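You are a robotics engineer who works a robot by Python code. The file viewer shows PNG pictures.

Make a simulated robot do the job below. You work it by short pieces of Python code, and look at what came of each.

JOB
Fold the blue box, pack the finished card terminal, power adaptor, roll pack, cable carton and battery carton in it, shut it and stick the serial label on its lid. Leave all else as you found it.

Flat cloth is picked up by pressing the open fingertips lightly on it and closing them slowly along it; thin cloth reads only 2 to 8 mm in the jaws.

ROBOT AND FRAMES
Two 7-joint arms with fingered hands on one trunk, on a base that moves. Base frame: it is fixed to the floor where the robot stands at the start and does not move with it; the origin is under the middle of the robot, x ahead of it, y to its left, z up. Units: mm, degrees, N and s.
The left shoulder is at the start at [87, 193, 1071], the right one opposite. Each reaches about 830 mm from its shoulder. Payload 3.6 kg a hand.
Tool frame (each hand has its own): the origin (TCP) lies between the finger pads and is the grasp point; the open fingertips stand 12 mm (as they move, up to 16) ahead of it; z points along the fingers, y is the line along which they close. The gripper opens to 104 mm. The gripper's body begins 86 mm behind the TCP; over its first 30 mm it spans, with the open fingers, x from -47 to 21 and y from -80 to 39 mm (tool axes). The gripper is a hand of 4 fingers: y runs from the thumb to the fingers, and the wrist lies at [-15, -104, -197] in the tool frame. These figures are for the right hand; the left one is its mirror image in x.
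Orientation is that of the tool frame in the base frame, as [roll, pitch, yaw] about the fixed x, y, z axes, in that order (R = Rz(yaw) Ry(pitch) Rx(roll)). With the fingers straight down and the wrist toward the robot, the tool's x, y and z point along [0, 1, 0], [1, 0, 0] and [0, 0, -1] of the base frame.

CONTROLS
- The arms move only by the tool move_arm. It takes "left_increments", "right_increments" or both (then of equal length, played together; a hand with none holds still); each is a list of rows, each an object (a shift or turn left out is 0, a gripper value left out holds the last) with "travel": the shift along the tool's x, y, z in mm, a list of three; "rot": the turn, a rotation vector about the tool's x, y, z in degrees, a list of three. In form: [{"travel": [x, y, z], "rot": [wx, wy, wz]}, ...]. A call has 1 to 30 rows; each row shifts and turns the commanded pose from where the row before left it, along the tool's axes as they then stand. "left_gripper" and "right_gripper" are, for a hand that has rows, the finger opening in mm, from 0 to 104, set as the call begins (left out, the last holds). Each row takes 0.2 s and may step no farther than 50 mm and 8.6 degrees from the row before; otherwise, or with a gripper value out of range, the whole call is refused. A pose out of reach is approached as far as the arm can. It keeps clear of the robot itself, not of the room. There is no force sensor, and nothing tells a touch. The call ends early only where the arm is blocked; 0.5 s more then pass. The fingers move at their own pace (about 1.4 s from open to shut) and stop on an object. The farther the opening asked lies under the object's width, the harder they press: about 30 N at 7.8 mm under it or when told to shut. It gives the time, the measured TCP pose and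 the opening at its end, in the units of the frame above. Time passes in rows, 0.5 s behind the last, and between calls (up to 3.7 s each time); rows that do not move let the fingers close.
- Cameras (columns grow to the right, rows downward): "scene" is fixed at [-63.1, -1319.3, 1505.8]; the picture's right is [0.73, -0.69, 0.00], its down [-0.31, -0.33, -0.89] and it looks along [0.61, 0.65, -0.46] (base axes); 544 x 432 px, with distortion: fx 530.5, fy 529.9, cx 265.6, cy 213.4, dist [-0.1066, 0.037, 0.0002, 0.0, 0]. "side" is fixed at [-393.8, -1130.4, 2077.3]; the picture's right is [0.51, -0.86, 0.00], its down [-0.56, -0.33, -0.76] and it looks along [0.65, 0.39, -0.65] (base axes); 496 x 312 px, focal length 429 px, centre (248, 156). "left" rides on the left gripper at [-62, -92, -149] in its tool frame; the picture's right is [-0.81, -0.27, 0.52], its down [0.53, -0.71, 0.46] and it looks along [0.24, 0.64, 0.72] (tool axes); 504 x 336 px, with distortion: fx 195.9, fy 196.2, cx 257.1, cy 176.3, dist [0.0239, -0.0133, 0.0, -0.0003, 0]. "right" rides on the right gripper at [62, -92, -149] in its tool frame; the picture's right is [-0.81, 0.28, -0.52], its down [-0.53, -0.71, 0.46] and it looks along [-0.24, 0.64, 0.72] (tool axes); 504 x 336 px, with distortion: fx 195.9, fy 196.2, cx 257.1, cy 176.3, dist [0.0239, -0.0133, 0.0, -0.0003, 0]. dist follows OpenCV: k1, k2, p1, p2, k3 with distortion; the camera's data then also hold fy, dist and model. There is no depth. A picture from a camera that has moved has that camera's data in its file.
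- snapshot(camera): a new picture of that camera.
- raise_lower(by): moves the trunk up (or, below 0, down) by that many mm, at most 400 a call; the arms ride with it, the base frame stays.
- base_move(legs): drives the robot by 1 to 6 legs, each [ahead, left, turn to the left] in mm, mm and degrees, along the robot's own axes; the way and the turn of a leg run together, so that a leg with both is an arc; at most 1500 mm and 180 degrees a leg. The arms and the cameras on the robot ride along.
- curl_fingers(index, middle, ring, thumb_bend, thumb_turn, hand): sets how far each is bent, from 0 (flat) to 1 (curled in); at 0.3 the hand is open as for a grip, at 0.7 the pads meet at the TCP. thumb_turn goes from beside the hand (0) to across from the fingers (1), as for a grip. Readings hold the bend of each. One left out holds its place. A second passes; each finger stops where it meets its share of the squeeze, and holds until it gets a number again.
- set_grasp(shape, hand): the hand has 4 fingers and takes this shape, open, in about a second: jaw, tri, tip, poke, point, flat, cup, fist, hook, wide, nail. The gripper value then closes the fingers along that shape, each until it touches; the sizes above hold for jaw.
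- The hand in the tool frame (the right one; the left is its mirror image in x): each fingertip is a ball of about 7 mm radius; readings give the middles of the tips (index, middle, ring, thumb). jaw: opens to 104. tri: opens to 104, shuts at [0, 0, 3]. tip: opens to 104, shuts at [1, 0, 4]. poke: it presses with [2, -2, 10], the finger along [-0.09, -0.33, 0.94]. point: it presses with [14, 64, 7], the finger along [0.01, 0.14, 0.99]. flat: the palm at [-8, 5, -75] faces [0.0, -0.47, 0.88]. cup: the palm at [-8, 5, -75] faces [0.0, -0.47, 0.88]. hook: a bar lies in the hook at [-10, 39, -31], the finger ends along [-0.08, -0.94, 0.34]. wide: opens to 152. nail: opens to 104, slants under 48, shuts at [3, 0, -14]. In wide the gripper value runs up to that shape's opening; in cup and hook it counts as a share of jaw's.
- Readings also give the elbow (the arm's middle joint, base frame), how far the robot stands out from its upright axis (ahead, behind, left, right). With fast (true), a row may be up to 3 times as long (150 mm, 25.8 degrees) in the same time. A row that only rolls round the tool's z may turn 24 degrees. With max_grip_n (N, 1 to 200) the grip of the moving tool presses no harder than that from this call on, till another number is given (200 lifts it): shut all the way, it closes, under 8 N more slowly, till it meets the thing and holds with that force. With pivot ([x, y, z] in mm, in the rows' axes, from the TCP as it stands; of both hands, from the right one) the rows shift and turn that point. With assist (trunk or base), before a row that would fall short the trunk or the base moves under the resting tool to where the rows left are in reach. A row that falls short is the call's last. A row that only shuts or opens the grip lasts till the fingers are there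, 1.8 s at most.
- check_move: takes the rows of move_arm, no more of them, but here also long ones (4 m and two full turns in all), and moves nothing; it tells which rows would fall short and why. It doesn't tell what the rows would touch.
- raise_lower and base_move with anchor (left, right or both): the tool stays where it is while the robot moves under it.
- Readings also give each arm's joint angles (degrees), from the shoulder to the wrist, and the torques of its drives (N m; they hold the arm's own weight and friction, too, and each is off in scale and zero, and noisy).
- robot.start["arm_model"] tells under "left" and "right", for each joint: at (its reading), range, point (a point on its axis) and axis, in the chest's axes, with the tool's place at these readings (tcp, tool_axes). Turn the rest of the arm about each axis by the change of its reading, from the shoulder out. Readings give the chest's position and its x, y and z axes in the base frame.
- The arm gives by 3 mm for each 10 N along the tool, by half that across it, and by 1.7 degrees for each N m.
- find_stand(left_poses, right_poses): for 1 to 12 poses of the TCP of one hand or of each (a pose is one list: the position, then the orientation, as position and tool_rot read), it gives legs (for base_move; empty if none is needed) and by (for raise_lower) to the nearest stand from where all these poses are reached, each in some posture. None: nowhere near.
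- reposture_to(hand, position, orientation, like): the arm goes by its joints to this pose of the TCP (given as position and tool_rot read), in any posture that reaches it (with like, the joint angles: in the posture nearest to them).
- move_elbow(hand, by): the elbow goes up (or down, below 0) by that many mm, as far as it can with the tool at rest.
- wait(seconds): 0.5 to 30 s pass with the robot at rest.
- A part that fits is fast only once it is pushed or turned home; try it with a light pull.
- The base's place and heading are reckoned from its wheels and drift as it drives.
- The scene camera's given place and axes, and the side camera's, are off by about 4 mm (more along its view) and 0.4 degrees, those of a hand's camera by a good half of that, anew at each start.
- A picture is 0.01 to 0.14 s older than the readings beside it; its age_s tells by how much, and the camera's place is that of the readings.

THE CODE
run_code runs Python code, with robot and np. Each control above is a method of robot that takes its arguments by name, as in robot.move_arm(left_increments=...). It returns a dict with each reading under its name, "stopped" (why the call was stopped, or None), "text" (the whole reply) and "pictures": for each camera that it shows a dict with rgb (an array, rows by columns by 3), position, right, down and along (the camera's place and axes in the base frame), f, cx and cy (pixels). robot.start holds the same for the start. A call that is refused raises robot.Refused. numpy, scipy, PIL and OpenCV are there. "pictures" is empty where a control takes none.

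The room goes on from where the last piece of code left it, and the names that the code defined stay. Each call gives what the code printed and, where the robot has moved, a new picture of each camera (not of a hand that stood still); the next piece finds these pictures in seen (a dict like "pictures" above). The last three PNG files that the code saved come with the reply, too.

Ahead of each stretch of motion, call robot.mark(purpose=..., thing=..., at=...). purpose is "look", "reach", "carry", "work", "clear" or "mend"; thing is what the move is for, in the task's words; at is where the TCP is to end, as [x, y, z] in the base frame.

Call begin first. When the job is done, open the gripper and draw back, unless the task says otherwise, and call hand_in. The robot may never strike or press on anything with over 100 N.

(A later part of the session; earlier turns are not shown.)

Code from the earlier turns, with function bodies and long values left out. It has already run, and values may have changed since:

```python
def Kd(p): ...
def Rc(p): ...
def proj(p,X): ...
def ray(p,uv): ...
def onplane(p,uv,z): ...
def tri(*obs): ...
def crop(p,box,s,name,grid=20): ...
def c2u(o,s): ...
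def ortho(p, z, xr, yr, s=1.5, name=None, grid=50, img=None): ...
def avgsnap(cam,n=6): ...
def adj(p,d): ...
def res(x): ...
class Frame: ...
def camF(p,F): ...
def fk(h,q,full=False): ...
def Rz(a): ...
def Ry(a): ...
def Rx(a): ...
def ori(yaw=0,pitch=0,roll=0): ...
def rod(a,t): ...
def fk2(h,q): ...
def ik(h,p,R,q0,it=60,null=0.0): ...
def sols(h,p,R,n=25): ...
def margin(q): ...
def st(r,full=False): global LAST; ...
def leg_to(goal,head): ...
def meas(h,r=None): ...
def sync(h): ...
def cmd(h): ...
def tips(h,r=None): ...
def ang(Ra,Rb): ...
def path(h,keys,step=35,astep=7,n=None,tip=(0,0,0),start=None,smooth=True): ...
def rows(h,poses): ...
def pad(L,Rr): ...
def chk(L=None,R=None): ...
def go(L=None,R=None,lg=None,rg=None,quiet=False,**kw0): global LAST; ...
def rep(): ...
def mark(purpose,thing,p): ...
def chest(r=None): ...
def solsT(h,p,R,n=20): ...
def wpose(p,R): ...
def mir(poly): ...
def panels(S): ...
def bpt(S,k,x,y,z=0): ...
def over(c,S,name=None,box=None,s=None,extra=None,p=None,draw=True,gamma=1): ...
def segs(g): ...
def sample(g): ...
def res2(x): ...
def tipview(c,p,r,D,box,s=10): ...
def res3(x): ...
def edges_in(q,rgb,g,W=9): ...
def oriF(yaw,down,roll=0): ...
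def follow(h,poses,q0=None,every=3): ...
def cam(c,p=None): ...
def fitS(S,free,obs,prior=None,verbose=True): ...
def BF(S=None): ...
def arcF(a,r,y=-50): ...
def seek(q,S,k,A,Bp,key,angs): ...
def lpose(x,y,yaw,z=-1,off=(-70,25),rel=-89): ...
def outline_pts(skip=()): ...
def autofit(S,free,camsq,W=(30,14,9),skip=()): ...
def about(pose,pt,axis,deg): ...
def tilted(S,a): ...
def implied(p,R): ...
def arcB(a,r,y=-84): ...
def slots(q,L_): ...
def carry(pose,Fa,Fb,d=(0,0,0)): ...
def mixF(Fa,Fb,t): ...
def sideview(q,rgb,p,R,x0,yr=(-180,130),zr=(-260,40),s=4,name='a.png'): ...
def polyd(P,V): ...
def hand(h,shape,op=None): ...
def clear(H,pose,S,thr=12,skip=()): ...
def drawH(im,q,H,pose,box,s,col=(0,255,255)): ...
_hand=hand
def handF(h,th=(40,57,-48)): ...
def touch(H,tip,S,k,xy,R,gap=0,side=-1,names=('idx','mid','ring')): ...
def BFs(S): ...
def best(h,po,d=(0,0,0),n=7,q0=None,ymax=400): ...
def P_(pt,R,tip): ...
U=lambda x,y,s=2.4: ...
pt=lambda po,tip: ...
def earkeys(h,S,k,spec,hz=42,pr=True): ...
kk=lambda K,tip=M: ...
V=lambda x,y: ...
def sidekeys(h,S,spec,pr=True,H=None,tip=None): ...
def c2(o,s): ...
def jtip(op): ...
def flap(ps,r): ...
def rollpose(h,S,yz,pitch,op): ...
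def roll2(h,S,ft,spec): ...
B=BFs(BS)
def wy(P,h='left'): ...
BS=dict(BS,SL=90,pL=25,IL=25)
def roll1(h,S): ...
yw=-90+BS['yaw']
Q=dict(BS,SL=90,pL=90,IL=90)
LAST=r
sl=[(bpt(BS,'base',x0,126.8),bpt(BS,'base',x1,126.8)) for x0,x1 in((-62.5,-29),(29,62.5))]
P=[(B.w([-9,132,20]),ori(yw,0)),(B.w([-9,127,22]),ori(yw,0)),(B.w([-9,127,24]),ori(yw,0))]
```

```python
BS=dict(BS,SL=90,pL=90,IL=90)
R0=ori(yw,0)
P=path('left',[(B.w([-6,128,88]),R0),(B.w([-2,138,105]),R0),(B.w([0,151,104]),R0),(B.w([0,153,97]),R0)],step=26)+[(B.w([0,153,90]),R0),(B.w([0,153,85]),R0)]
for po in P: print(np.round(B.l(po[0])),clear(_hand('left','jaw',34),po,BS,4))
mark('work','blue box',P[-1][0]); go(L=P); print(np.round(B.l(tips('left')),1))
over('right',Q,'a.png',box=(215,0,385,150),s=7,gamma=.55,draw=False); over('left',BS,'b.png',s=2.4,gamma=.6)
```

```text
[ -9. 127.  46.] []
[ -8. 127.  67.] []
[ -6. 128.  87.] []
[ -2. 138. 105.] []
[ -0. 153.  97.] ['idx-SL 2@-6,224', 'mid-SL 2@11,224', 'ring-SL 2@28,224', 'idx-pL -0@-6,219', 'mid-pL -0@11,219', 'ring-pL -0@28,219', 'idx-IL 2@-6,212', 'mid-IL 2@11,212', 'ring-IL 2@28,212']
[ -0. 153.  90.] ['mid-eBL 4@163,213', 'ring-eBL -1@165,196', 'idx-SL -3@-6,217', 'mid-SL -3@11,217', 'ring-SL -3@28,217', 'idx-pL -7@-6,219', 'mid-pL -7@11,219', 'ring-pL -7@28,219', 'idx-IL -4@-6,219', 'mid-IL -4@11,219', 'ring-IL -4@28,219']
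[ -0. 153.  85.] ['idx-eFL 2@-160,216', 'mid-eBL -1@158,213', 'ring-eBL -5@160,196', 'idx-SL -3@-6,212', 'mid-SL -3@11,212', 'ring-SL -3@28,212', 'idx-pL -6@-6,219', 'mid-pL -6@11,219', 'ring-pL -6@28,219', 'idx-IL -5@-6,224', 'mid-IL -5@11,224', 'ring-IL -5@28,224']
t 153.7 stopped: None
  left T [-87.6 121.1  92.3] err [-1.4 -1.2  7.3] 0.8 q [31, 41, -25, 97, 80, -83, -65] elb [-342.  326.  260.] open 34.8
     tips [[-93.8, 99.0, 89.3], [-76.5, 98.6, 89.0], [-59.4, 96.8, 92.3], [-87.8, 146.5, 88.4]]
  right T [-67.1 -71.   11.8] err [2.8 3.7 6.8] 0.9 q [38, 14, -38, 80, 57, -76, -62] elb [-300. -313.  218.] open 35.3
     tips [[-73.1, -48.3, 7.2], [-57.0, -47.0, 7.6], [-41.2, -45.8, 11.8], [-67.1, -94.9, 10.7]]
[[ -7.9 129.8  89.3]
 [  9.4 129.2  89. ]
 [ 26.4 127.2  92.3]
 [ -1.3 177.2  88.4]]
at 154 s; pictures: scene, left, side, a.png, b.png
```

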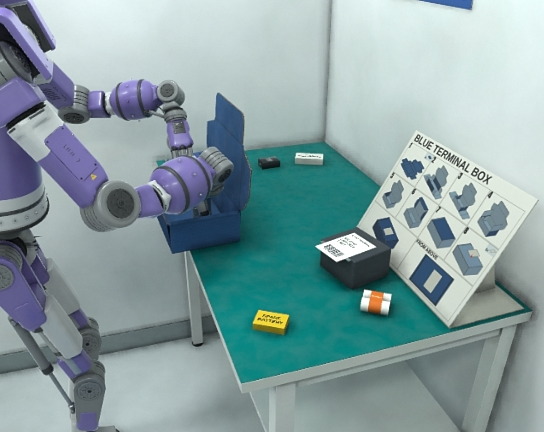

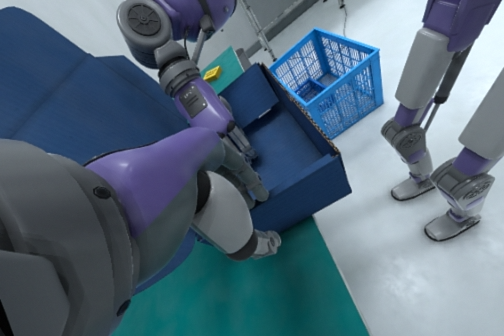

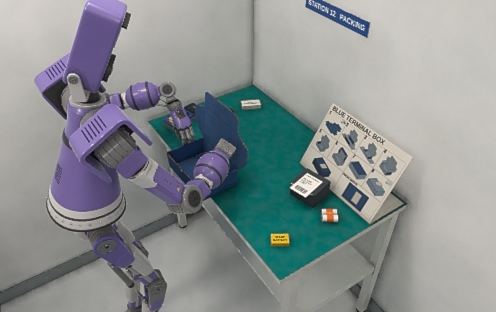

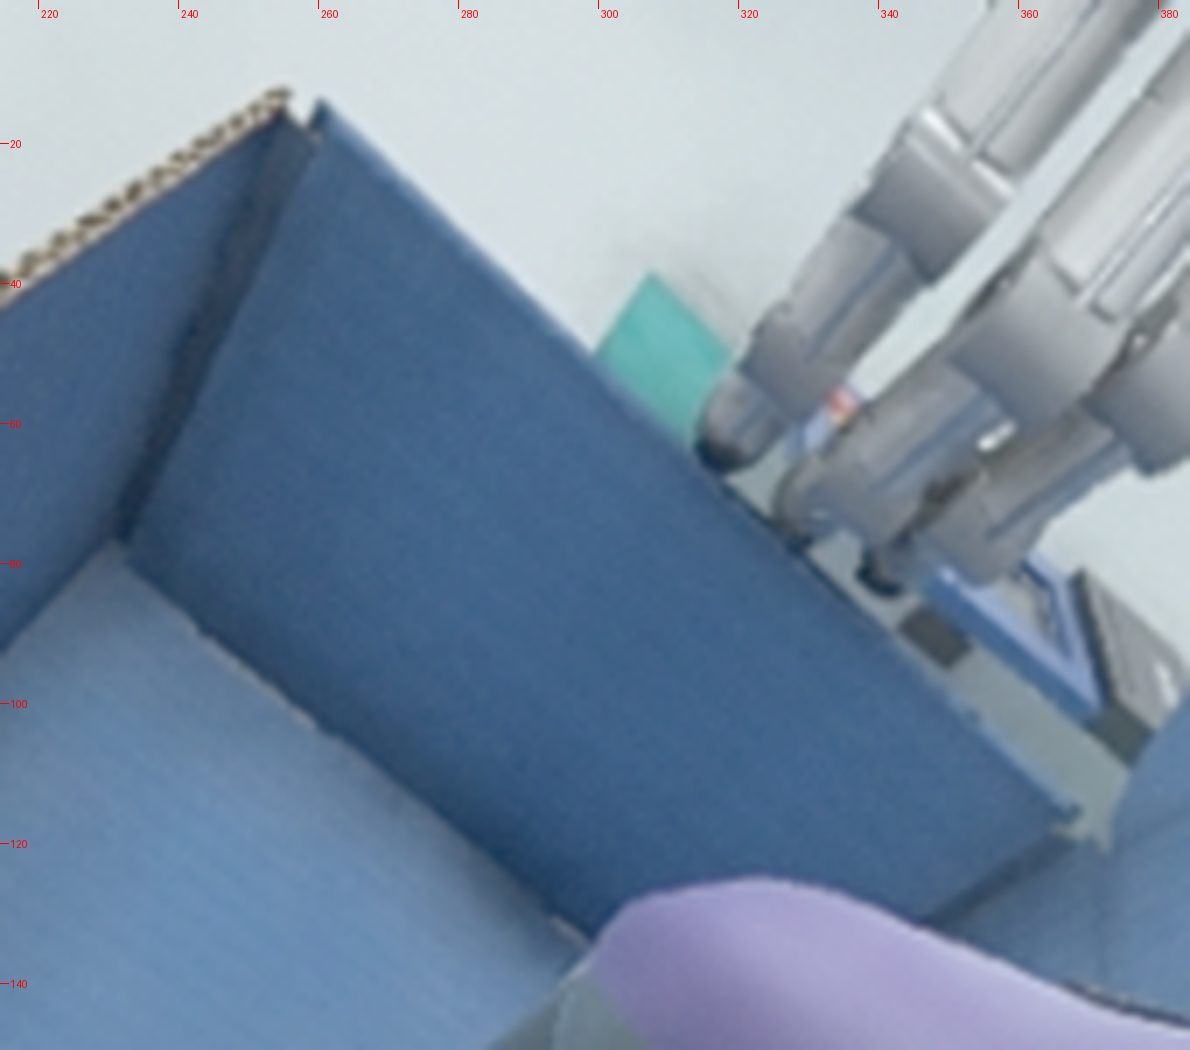

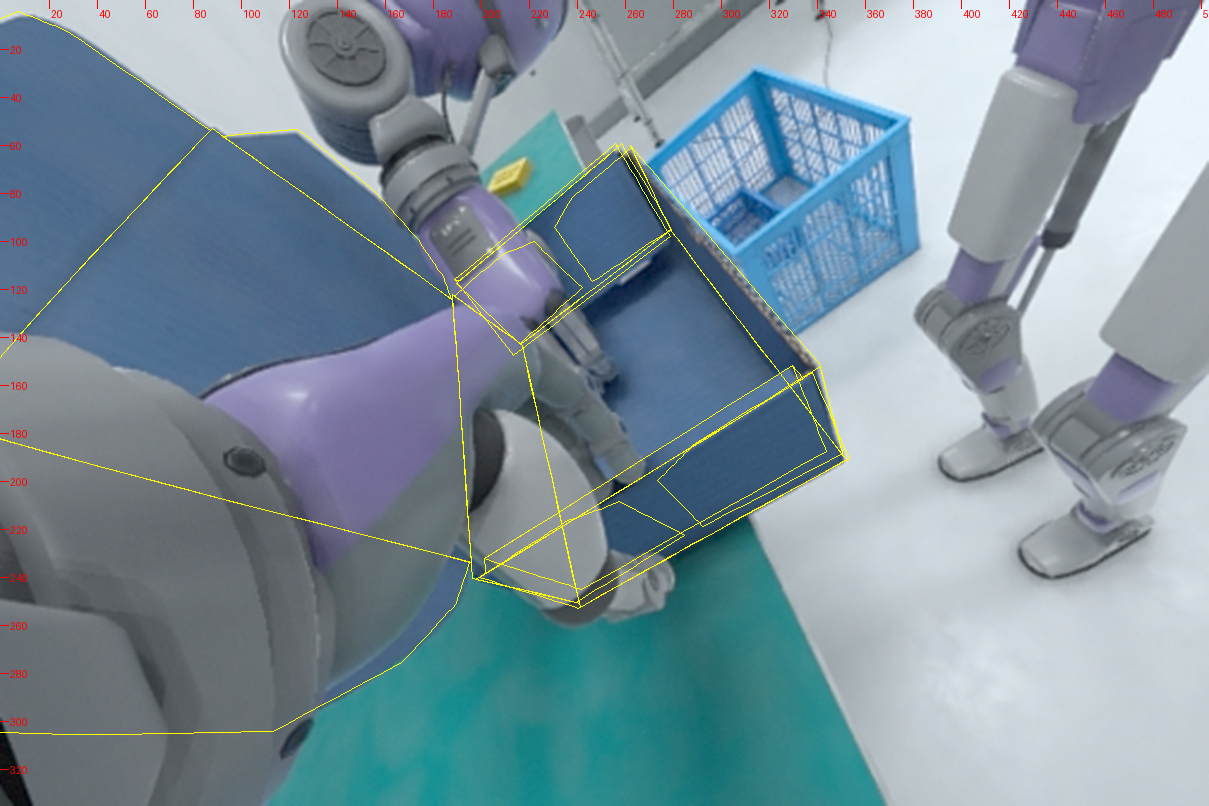

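```python
yr=90+BS['yaw']; R0=ori(yr,0)
print(np.round(B.l(cmd('right')[0])))
P=path('right',[(B.w([14,-40,50]),R0),(B.w([8,-52,98]),R0),(B.w([-2,-92,113]),R0),(B.w([-8,-120,102]),R0),(B.w([-9,-122,70]),R0),(B.w([-9,-122,50]),R0)],step=28)
for po in P: print(np.round(B.l(po[0])),clear(_hand('right','jaw',50),po,BS,6))
mark('mend','blue box',B.w([-9,-127,16])); go(R=P,rg=50,quiet=True); print(np.round(B.l(tips('right')),1))
P=path('right',[(B.w([-9,-123,30]),R0),(B.w([-9,-124,17]),R0)],step=8)
go(R=P,rg=30); print(np.round(B.l(tips('right')),1),LAST['right_fingertips'])
over('left',Q,'a.png',box=(200,50,320,160),s=9,gamma=.55,draw=False); over('right',Q,'b.png',box=(120,80,320,260),s=5,gamma=.55,draw=False)
```

```text
[ 14. -44.   5.]
[ 14. -41.  30.] ['thumb-IR 2@14,-303']
[ 14. -40.  54.] []
[ 11. -45.  81.] []
[  7. -54. 100.] []
[  2. -76. 110.] []
[  -4. -102.  112.] []
[  -8. -120.  100.] []
[  -9. -122.   75.] ['thumb-SR 4@-9,-211', 'thumb-pR 4@-9,-205']
[  -9. -122.   50.] ['thumb-SR 5@-9,-215', 'thumb-pR 6@-9,-201', 'idx-IR -3@-15,-285', 'mid-IR -3@2,-285', 'ring-IR -3@19,-285']
STOPPED stopped in row 9 (right hand): the arm was blocked; the commanded pose is now the measured one
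[[  -7.9  -87.2   85.8]
 [   9.1  -87.9   87.3]
 [  26.2  -87.5   91.3]
 [  -2.6 -154.3   88. ]]
STOPPED stopped in row 5 (right hand): the arm was blocked; the commanded pose is now the measured one
t 157.7 stopped: stopped in row 5 (right hand): the arm was blocked; the commanded pose is now the measured one
  left T [-85.8 120.7  91.1] err [ 0.4 -1.6  6.1] 1.0 q [31, 41, -24, 97, 80, -83, -65] elb [-343.  324.  259.] open 35.3
     tips [[-93.1, 96.9, 86.5], [-75.4, 97.8, 88.3], [-57.7, 96.4, 91.2], [-85.9, 146.0, 87.1]]
  right T [ -82.9 -141.6   89.7] err [ 8.9 13.2 72.7] 4.4 q [33, 27, -28, 98, 70, -83, -60] elb [-329. -385.  226.] open 24.0
     tips [[-88.3, -120.8, 84.7], [-71.9, -115.3, 86.1], [-56.3, -118.6, 92.3], [-85.8, -154.3, 88.9]]
[[  -5.1  -90.    84.7]
 [  11.3  -84.8   86.1]
 [  27.   -88.2   92.3]
 [  -3.  -123.6   88.9]] [[5.3, 20.5, 6.3], [-11.2, 25.8, 5.8], [-27.0, 22.8, -0.2], [3.0, -12.7, -0.2]]
at 158 s; pictures: scene, right, side, a.png, b.png
```

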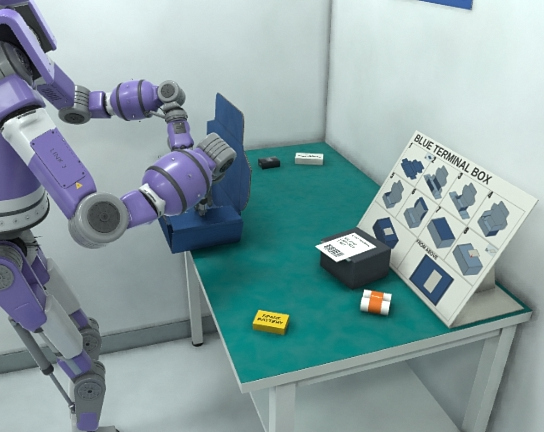

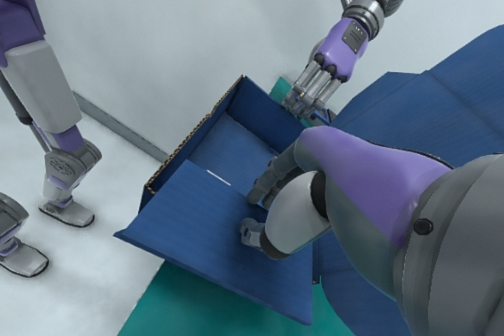

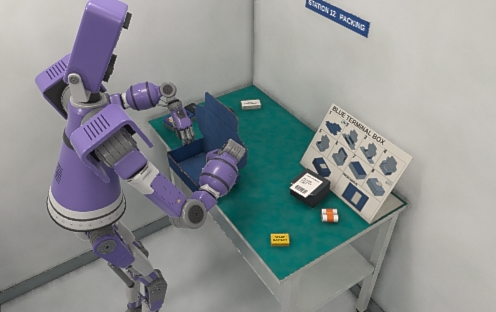

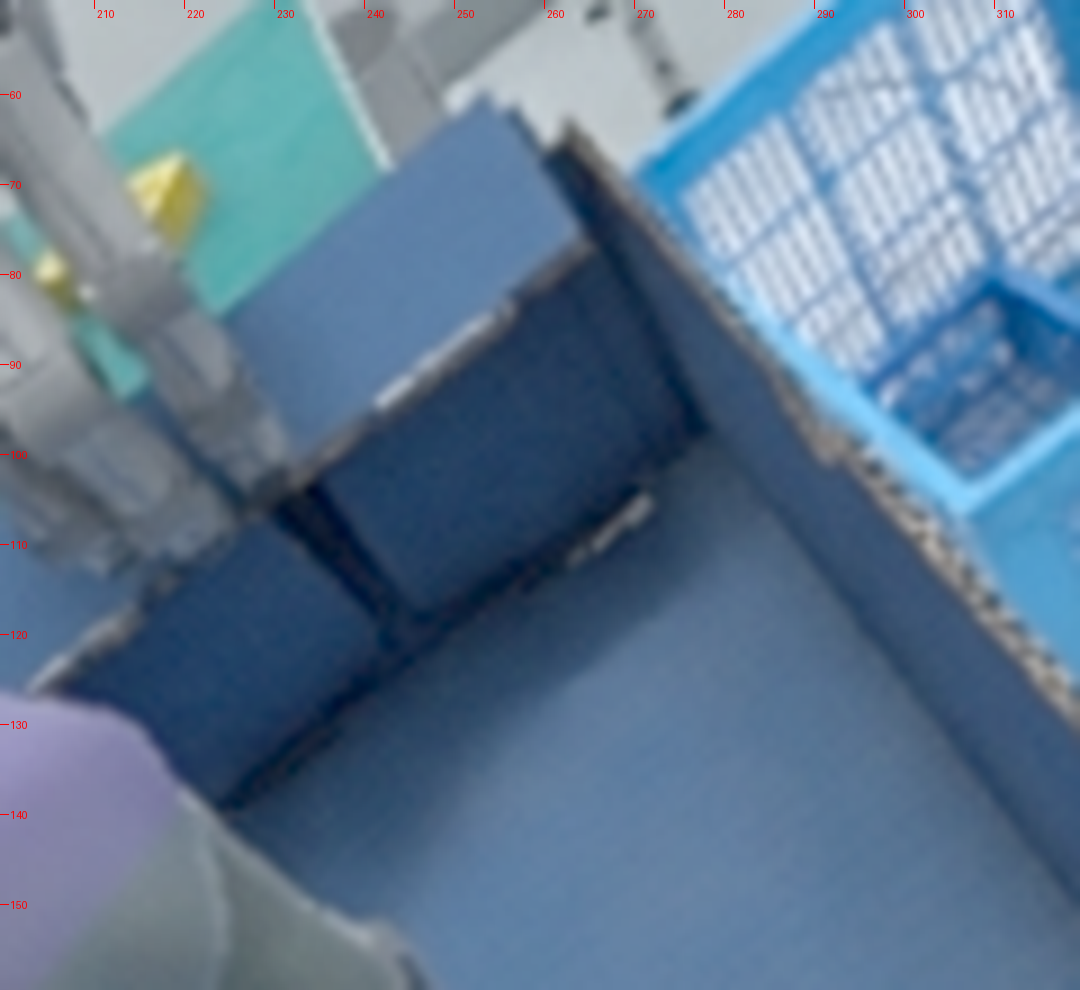

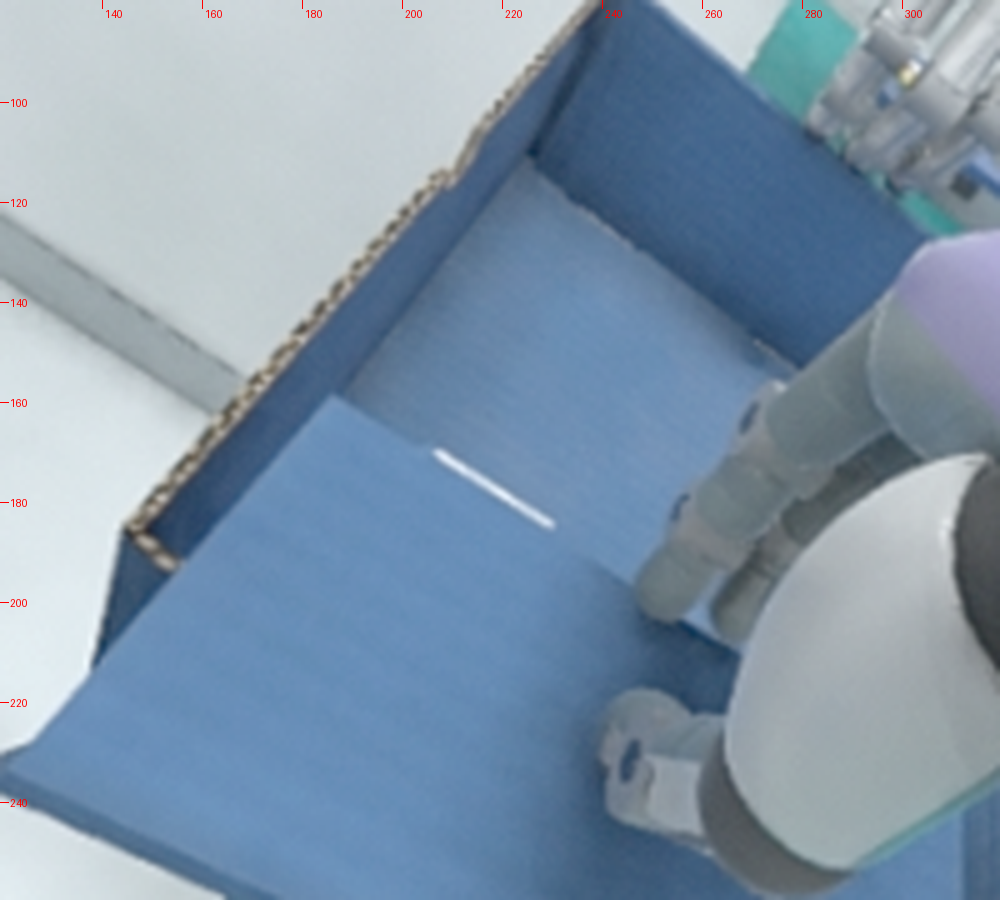

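```python
sync('right')
_go=go
def go(*a,**k):
    r=_go(*a,**k)
    if r['stopped']:
        for h,key in(('left','L'),('right','R')):
            if h in r['stopped']: sync(h)
        raise RuntimeError('stopped')
    return r
qL=cam('left'); qR=cam('right'); a=c2((200,50),9); b=c2((120,80),5)
obs=[(qR,'IR',(-81,-300.4),b(335,395)),(qR,'IR',(-84,-222),b(35,745)),(qL,'IR',(-81,-300.4),a(590,240)),(qL,'IR',(-84,-222),a(487,97)),(qR,'F',(-167,-130.5),b(138,527)),(qL,'F',(-167,-130.5),a(565,135)),(qL,'base',(-62.5,-126.8),a(648,497)),(qR,'base',(-86.5,125),b(530,157)),(qR,'SR',(-88,-214),U(272,564)),(qR,'SR',(88,-214),U(745,783))]
Q=fitS(dict(BS,SR=62,pR=50,IR=70),['x','y','yaw','F','SR','pR','IR'],obs)
over('left',Q,'a.png',s=2.4,gamma=.55); over('right',Q,'b.png',s=2.4,gamma=.55); over('scene',Q,'c.png',box=(140,80,290,290),s=4.5)
print(np.round(BFs(Q).l([bpt(Q,'IR',0,-300.4),bpt(Q,'IR',0,-222),bpt(Q,'SR',0,-214)])),np.round(BFs(Q).l(tips('right'))))
```

```text
{'yaw': 1.1, 'F': 86.4, 'x': -82.9, 'y': -34.3, 'B': 85, 'lid': 0, 'eBR': 90, 'dR': 5, 'eFR': 90, 'SR': 63.6, 'pR': 68.4, 'IR': 49.7, 'dL': 0, 'eBL': 90, 'eFL': 90, 'SL': 90, 'pL': 90, 'IL': 90} res [0.1, -0.0, -0.3, -0.6, -0.3, 0.4, -0.1, -0.8, 0.2, -0.4, -1.3, -3.0, -1.8, 0.0, -2.0, 0.2, 0.6, 0.5, -1.1, 0.2]
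[[   0.  -85.   76.]
 [   0. -164.   78.]
 [   0. -169.   73.]] [[  -7.  -86.   85.]
 [   9.  -81.   86.]
 [  25.  -85.   92.]
 [  -5. -120.   89.]]
at 158 s; pictures: a.png, b.png, c.png
```

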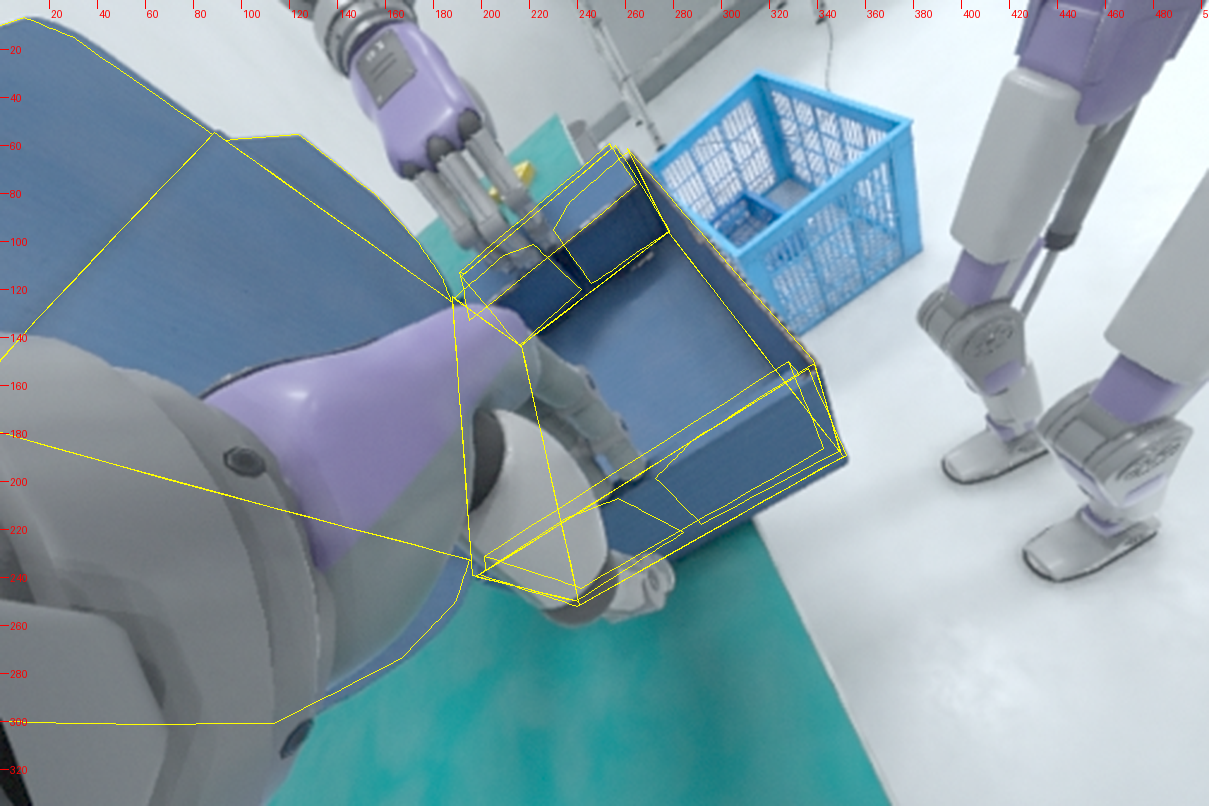

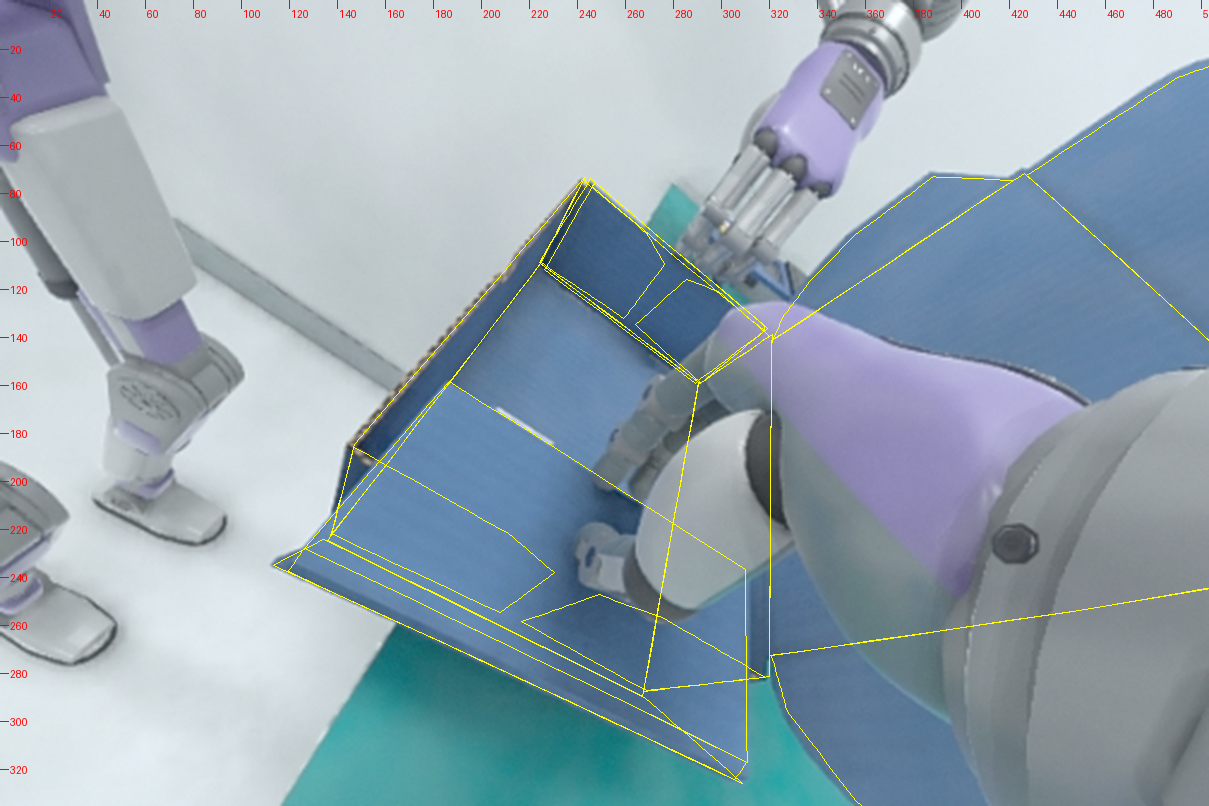

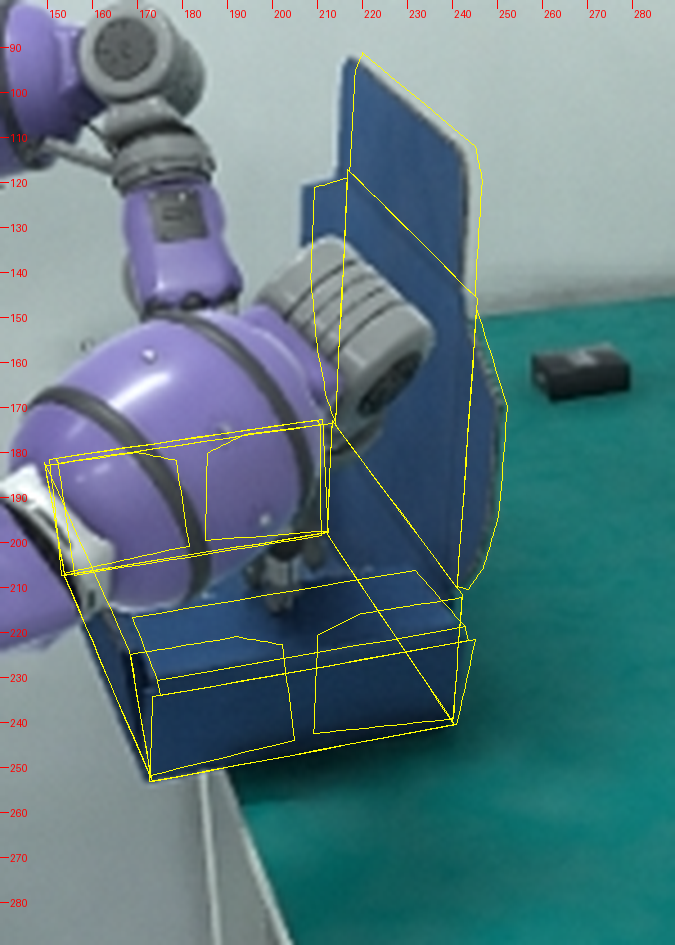

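```python
BS=dict(Q,B=86.5); B=BFs(BS); yr=90+BS['yaw']
TH=jtip(60)*[1,-1,1]; HJ=_hand('right','jaw',60)
P=path('right',[(B.w([-6,-150,102]),ori(yr,3)),(B.w([-8,-180,96]),ori(yr,12)),(B.w([-9,-186,78]),ori(yr,20)),(B.w([-9,-183,62]),ori(yr,25))],tip=TH,step=16)
for po in P: print(np.round(B.l(pt(po,TH))),clear(HJ,po,BS,6))
P2=path('right',[(B.w([-9,-162,61]),ori(yr,25)),(B.w([-9,-145,60]),ori(yr,21))],tip=TH,step=10,start=P[-1])
mark('mend','blue box',P2[-1][0]); go(R=P+P2,rg=60,max_grip_n=20); print(np.round(B.l(tips('right')),1))
Q=dict(BS,SR=88,pR=58,IR=58)
over('left',Q,'a.png',box=(180,40,320,160),s=8,gamma=.55); over('right',Q,'b.png',s=2.4,gamma=.55)
```

```text
[  -5. -147.   99.] []
[  -7. -155.  102.] []
[  -8. -173.   99.] []
[  -8. -183.   92.] []
[  -9. -186.   76.] []
[  -9. -183.   62.] []
t 160.5 stopped: None
  left T [-83.3 121.8  93.9] err [ 2.8 -0.5  8.9] 1.0 q [31, 41, -24, 97, 80, -83, -65] elb [-343.  322.  261.] open 34.4
     tips [[-88.9, 97.8, 90.0], [-71.7, 98.4, 90.2], [-55.1, 97.6, 94.1], [-83.5, 147.2, 90.0]]
  right T [ -88.8 -149.9   74.9] err [ 1.  -3.3 -4.1] 0.7 q [27, 26, -20, 88, 86, -80, -76] elb [-349. -387.  218.] open 60.3
     tips [[-94.5, -114.9, 84.0], [-77.7, -113.1, 84.1], [-62.9, -115.0, 87.7], [-88.1, -185.0, 58.3]]
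[[ -13.1  -80.3   84. ]
 [   3.7  -78.9   84.1]
 [  18.4  -81.1   87.7]
 [  -8.1 -150.6   58.3]]
at 161 s; pictures: scene, right, side, a.png, b.png
```

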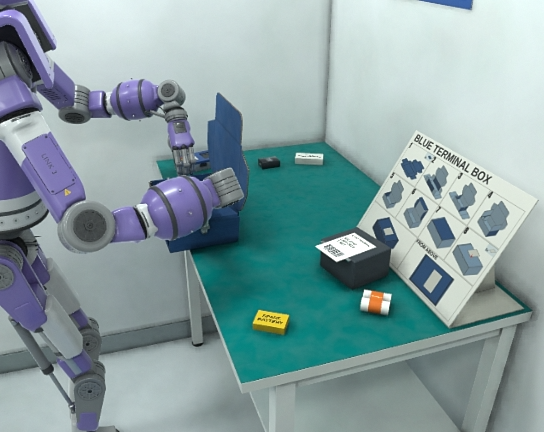

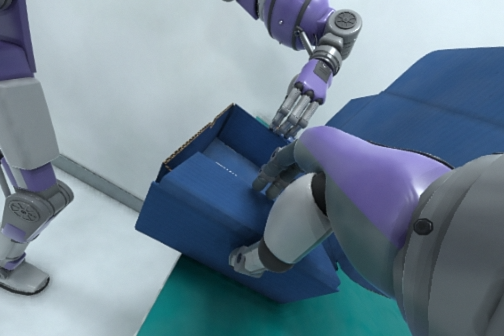

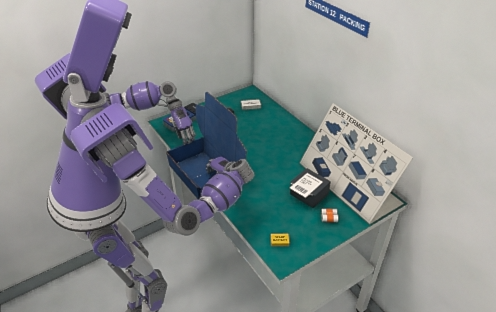

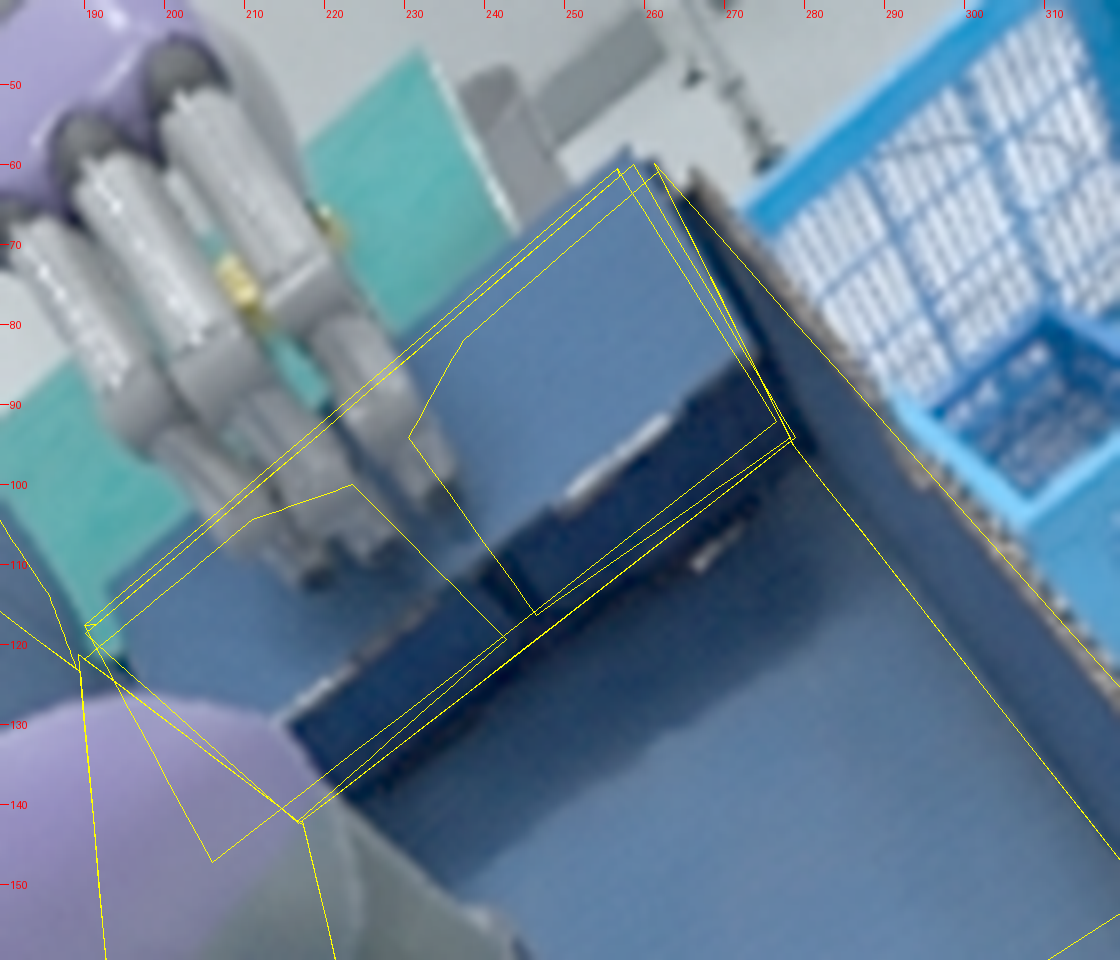

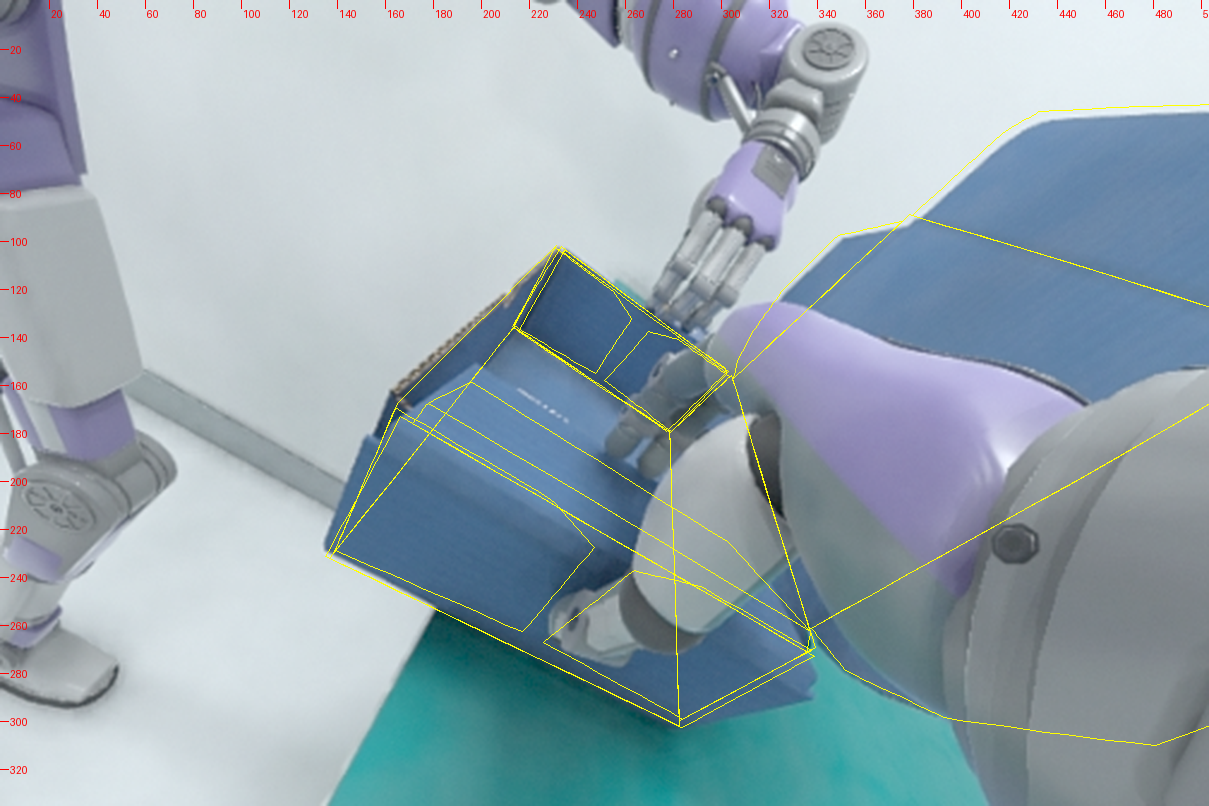

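```python
qL=cam('left'); qR=cam('right'); a=c2((180,40),8)
obs=[(qR,'IR',(-81,-300.4),U(475,364)),(qL,'IR',(-81,-300.4),a(760,352)),(qL,'SR',(-88,-214),a(628,147)),(qL,'IR',(84,-222),a(105,590)),(qR,'F',(-167,-130.5),U(393,395)),(qL,'F',(-167,-130.5),a(692,177)),(qL,'base',(-86.5,-130.5),a(815,450)),(qR,'base',(-86.5,125),U(517,325)),(qR,'SR',(-88,-214),U(367,437)),(qR,'SR',(88,-214),U(812,698)),(qR,'base',(-88,-135),U(324,548)),(qR,'F',(-167,130.5),U(557,248)),(qR,'lid',(335.5,122),U(912,222))]
Q=fitS(dict(BS,SR=78,pR=58,IR=58),['x','y','z','roll','yaw','F','B','SR','pR','IR'],obs)
over('left',Q,'a.png',s=2.4,gamma=.55); over('right',Q,'b.png',s=2.4,gamma=.55); over('scene',Q,'c.png',box=(140,80,290,290),s=4.5)
```

```text
{'yaw': -0.3, 'F': 85.9, 'x': -82.8, 'y': -30.9, 'B': 85.9, 'lid': 0, 'eBR': 90, 'dR': 5, 'eFR': 90, 'SR': 76.1, 'pR': 65.2, 'IR': 50.0, 'dL': 0, 'eBL': 90, 'eFL': 90, 'SL': 90, 'pL': 90, 'IL': 90, 'z': -1.4, 'roll': 0.0} res [0.4, 0.4, -2.1, 0.3, 1.6, 0.7, -0.6, 0.7, 0.1, -1.3, -1.7, -1.4, -0.2, 0.2, -0.6, 2.6, -0.5, 0.6, -0.4, -0.9, -0.6, 0.1, 1.0, -0.2, 0.2, -0.2]
at 161 s; pictures: a.png, b.png, c.png
```

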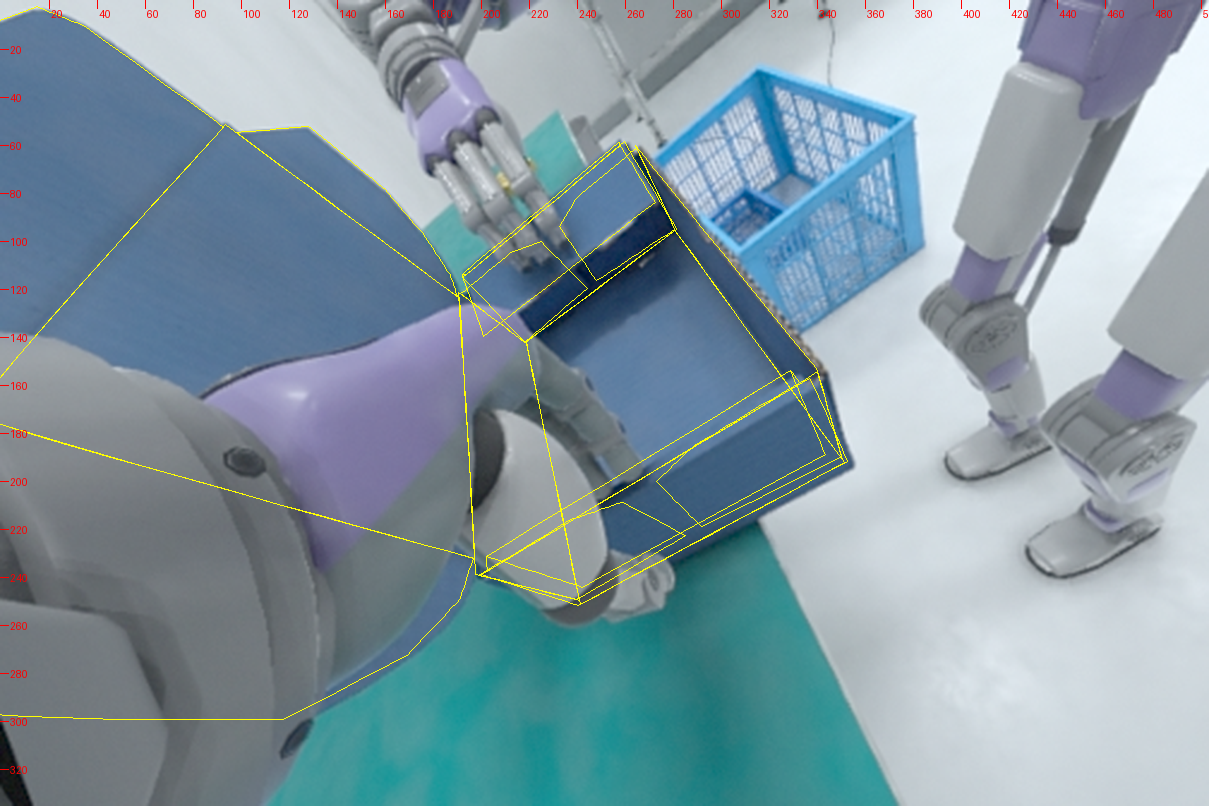

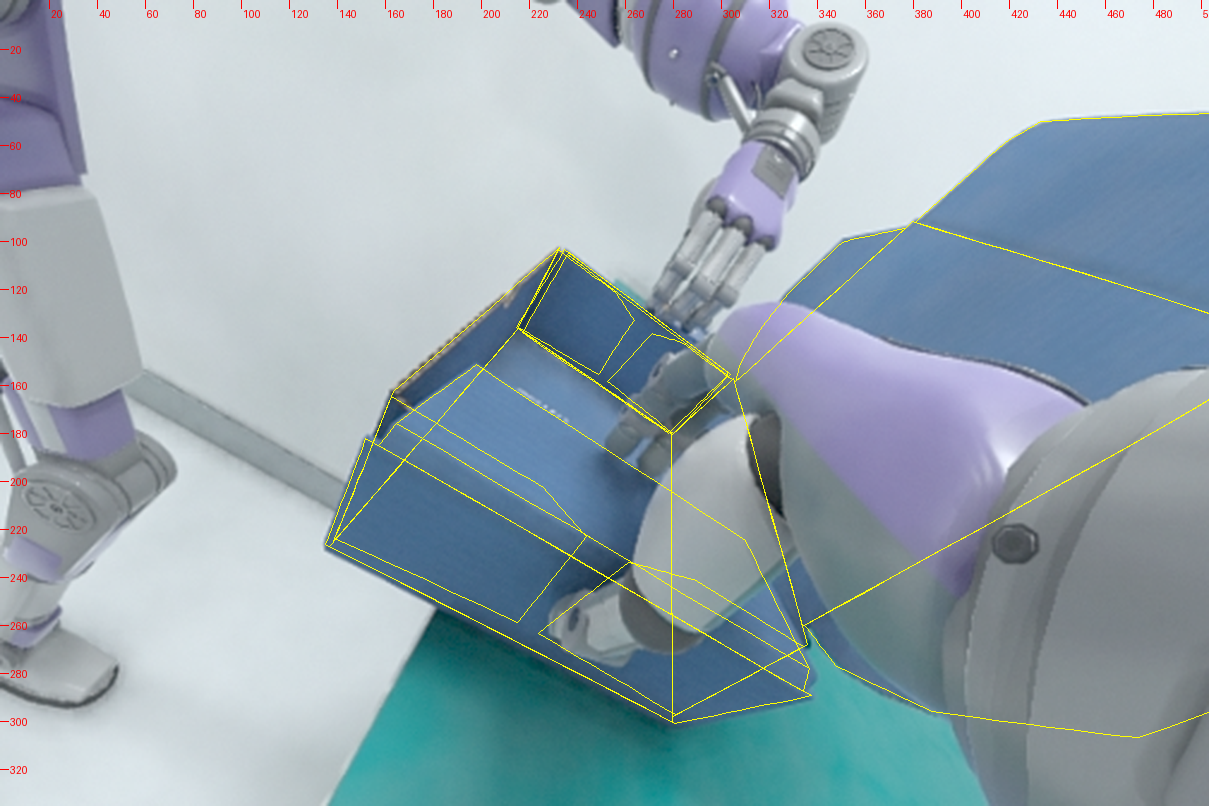

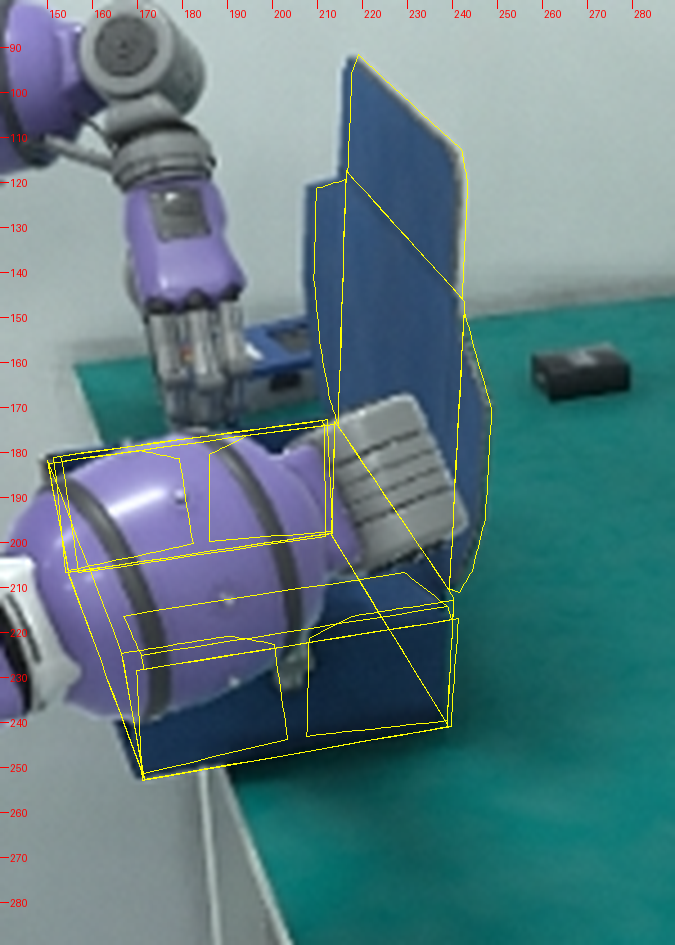

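```python
BS=dict(Q,z=0,roll=0); B=BFs(BS); yr=90+BS['yaw']
def err(h): return meas(h)[0]-cmd(h)[0]
P=path('right',[(B.w([-9,-109,79]),ori(yr,19)),(B.w([-9,-113,64]),ori(yr,11))],step=6)
mark('mend','blue box',B.w([-9,-124,17])); go(R=P,quiet=True); print(np.round(B.l(tips('right')),1),np.round(err('right'),1))
if err('right')[2]<4:
    P=path('right',[(B.w([-9,-117,44]),ori(yr,3))],step=7)
    go(R=P,rg=40,quiet=True); print(np.round(B.l(tips('right')),1),np.round(err('right'),1))
    if err('right')[2]<4:
        P=path('right',[(B.w([-9,-122,30]),ori(yr,1)),(B.w([-9,-123,18]),ori(yr,0))],step=8)
        go(R=P,rg=31,quiet=True); print(np.round(B.l(tips('right')),1),np.round(err('right'),1))
rep()
over('left',Q,'a.png',box=(200,50,320,160),s=9,gamma=.55,draw=False); over('right',Q,'b.png',box=(120,80,320,260),s=5,gamma=.55,draw=False)
```

```text
[[ -13.3  -79.6   63.3]
 [   3.2  -78.9   63. ]
 [  18.2  -79.6   67.1]
 [  -8.1 -152.1   50.3]] [ 0.9 -2.8 -3.9]
[[ -15.5  -88.6   36.6]
 [   1.3  -89.3   36.6]
 [  17.8  -86.8   38.9]
 [ -10.1 -144.3   35.9]] [-0.3 -1.7 -5. ]
[[ -14.2 -102.9    8.5]
 [   3.5 -102.6    9.8]
 [  19.  -102.6   13.1]
 [  -7.8 -148.3   11.2]] [ 1.  -2.2 -4.8]
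t 164.7 stopped: None
  left T [-84.8 121.6  93. ] err [ 1.4 -0.7  8. ] 1.2 q [31, 41, -24, 97, 80, -83, -65] elb [-344.  325.  263.] open 34.8
     tips [[-90.4, 97.6, 89.3], [-73.2, 98.2, 89.4], [-56.6, 97.3, 93.3], [-84.9, 146.9, 89.0]]
  right T [ -91.4 -156.1   13.2] err [ 1.  -2.2 -4.8] 0.6 q [30, 26, -32, 89, 65, -77, -65] elb [-342. -376.  216.] open 30.7
     tips [[-97.5, -133.7, 8.5], [-79.8, -133.6, 9.8], [-64.3, -133.6, 13.1], [-91.4, -179.2, 11.2]]
at 165 s; pictures: scene, right, side, a.png, b.png
```

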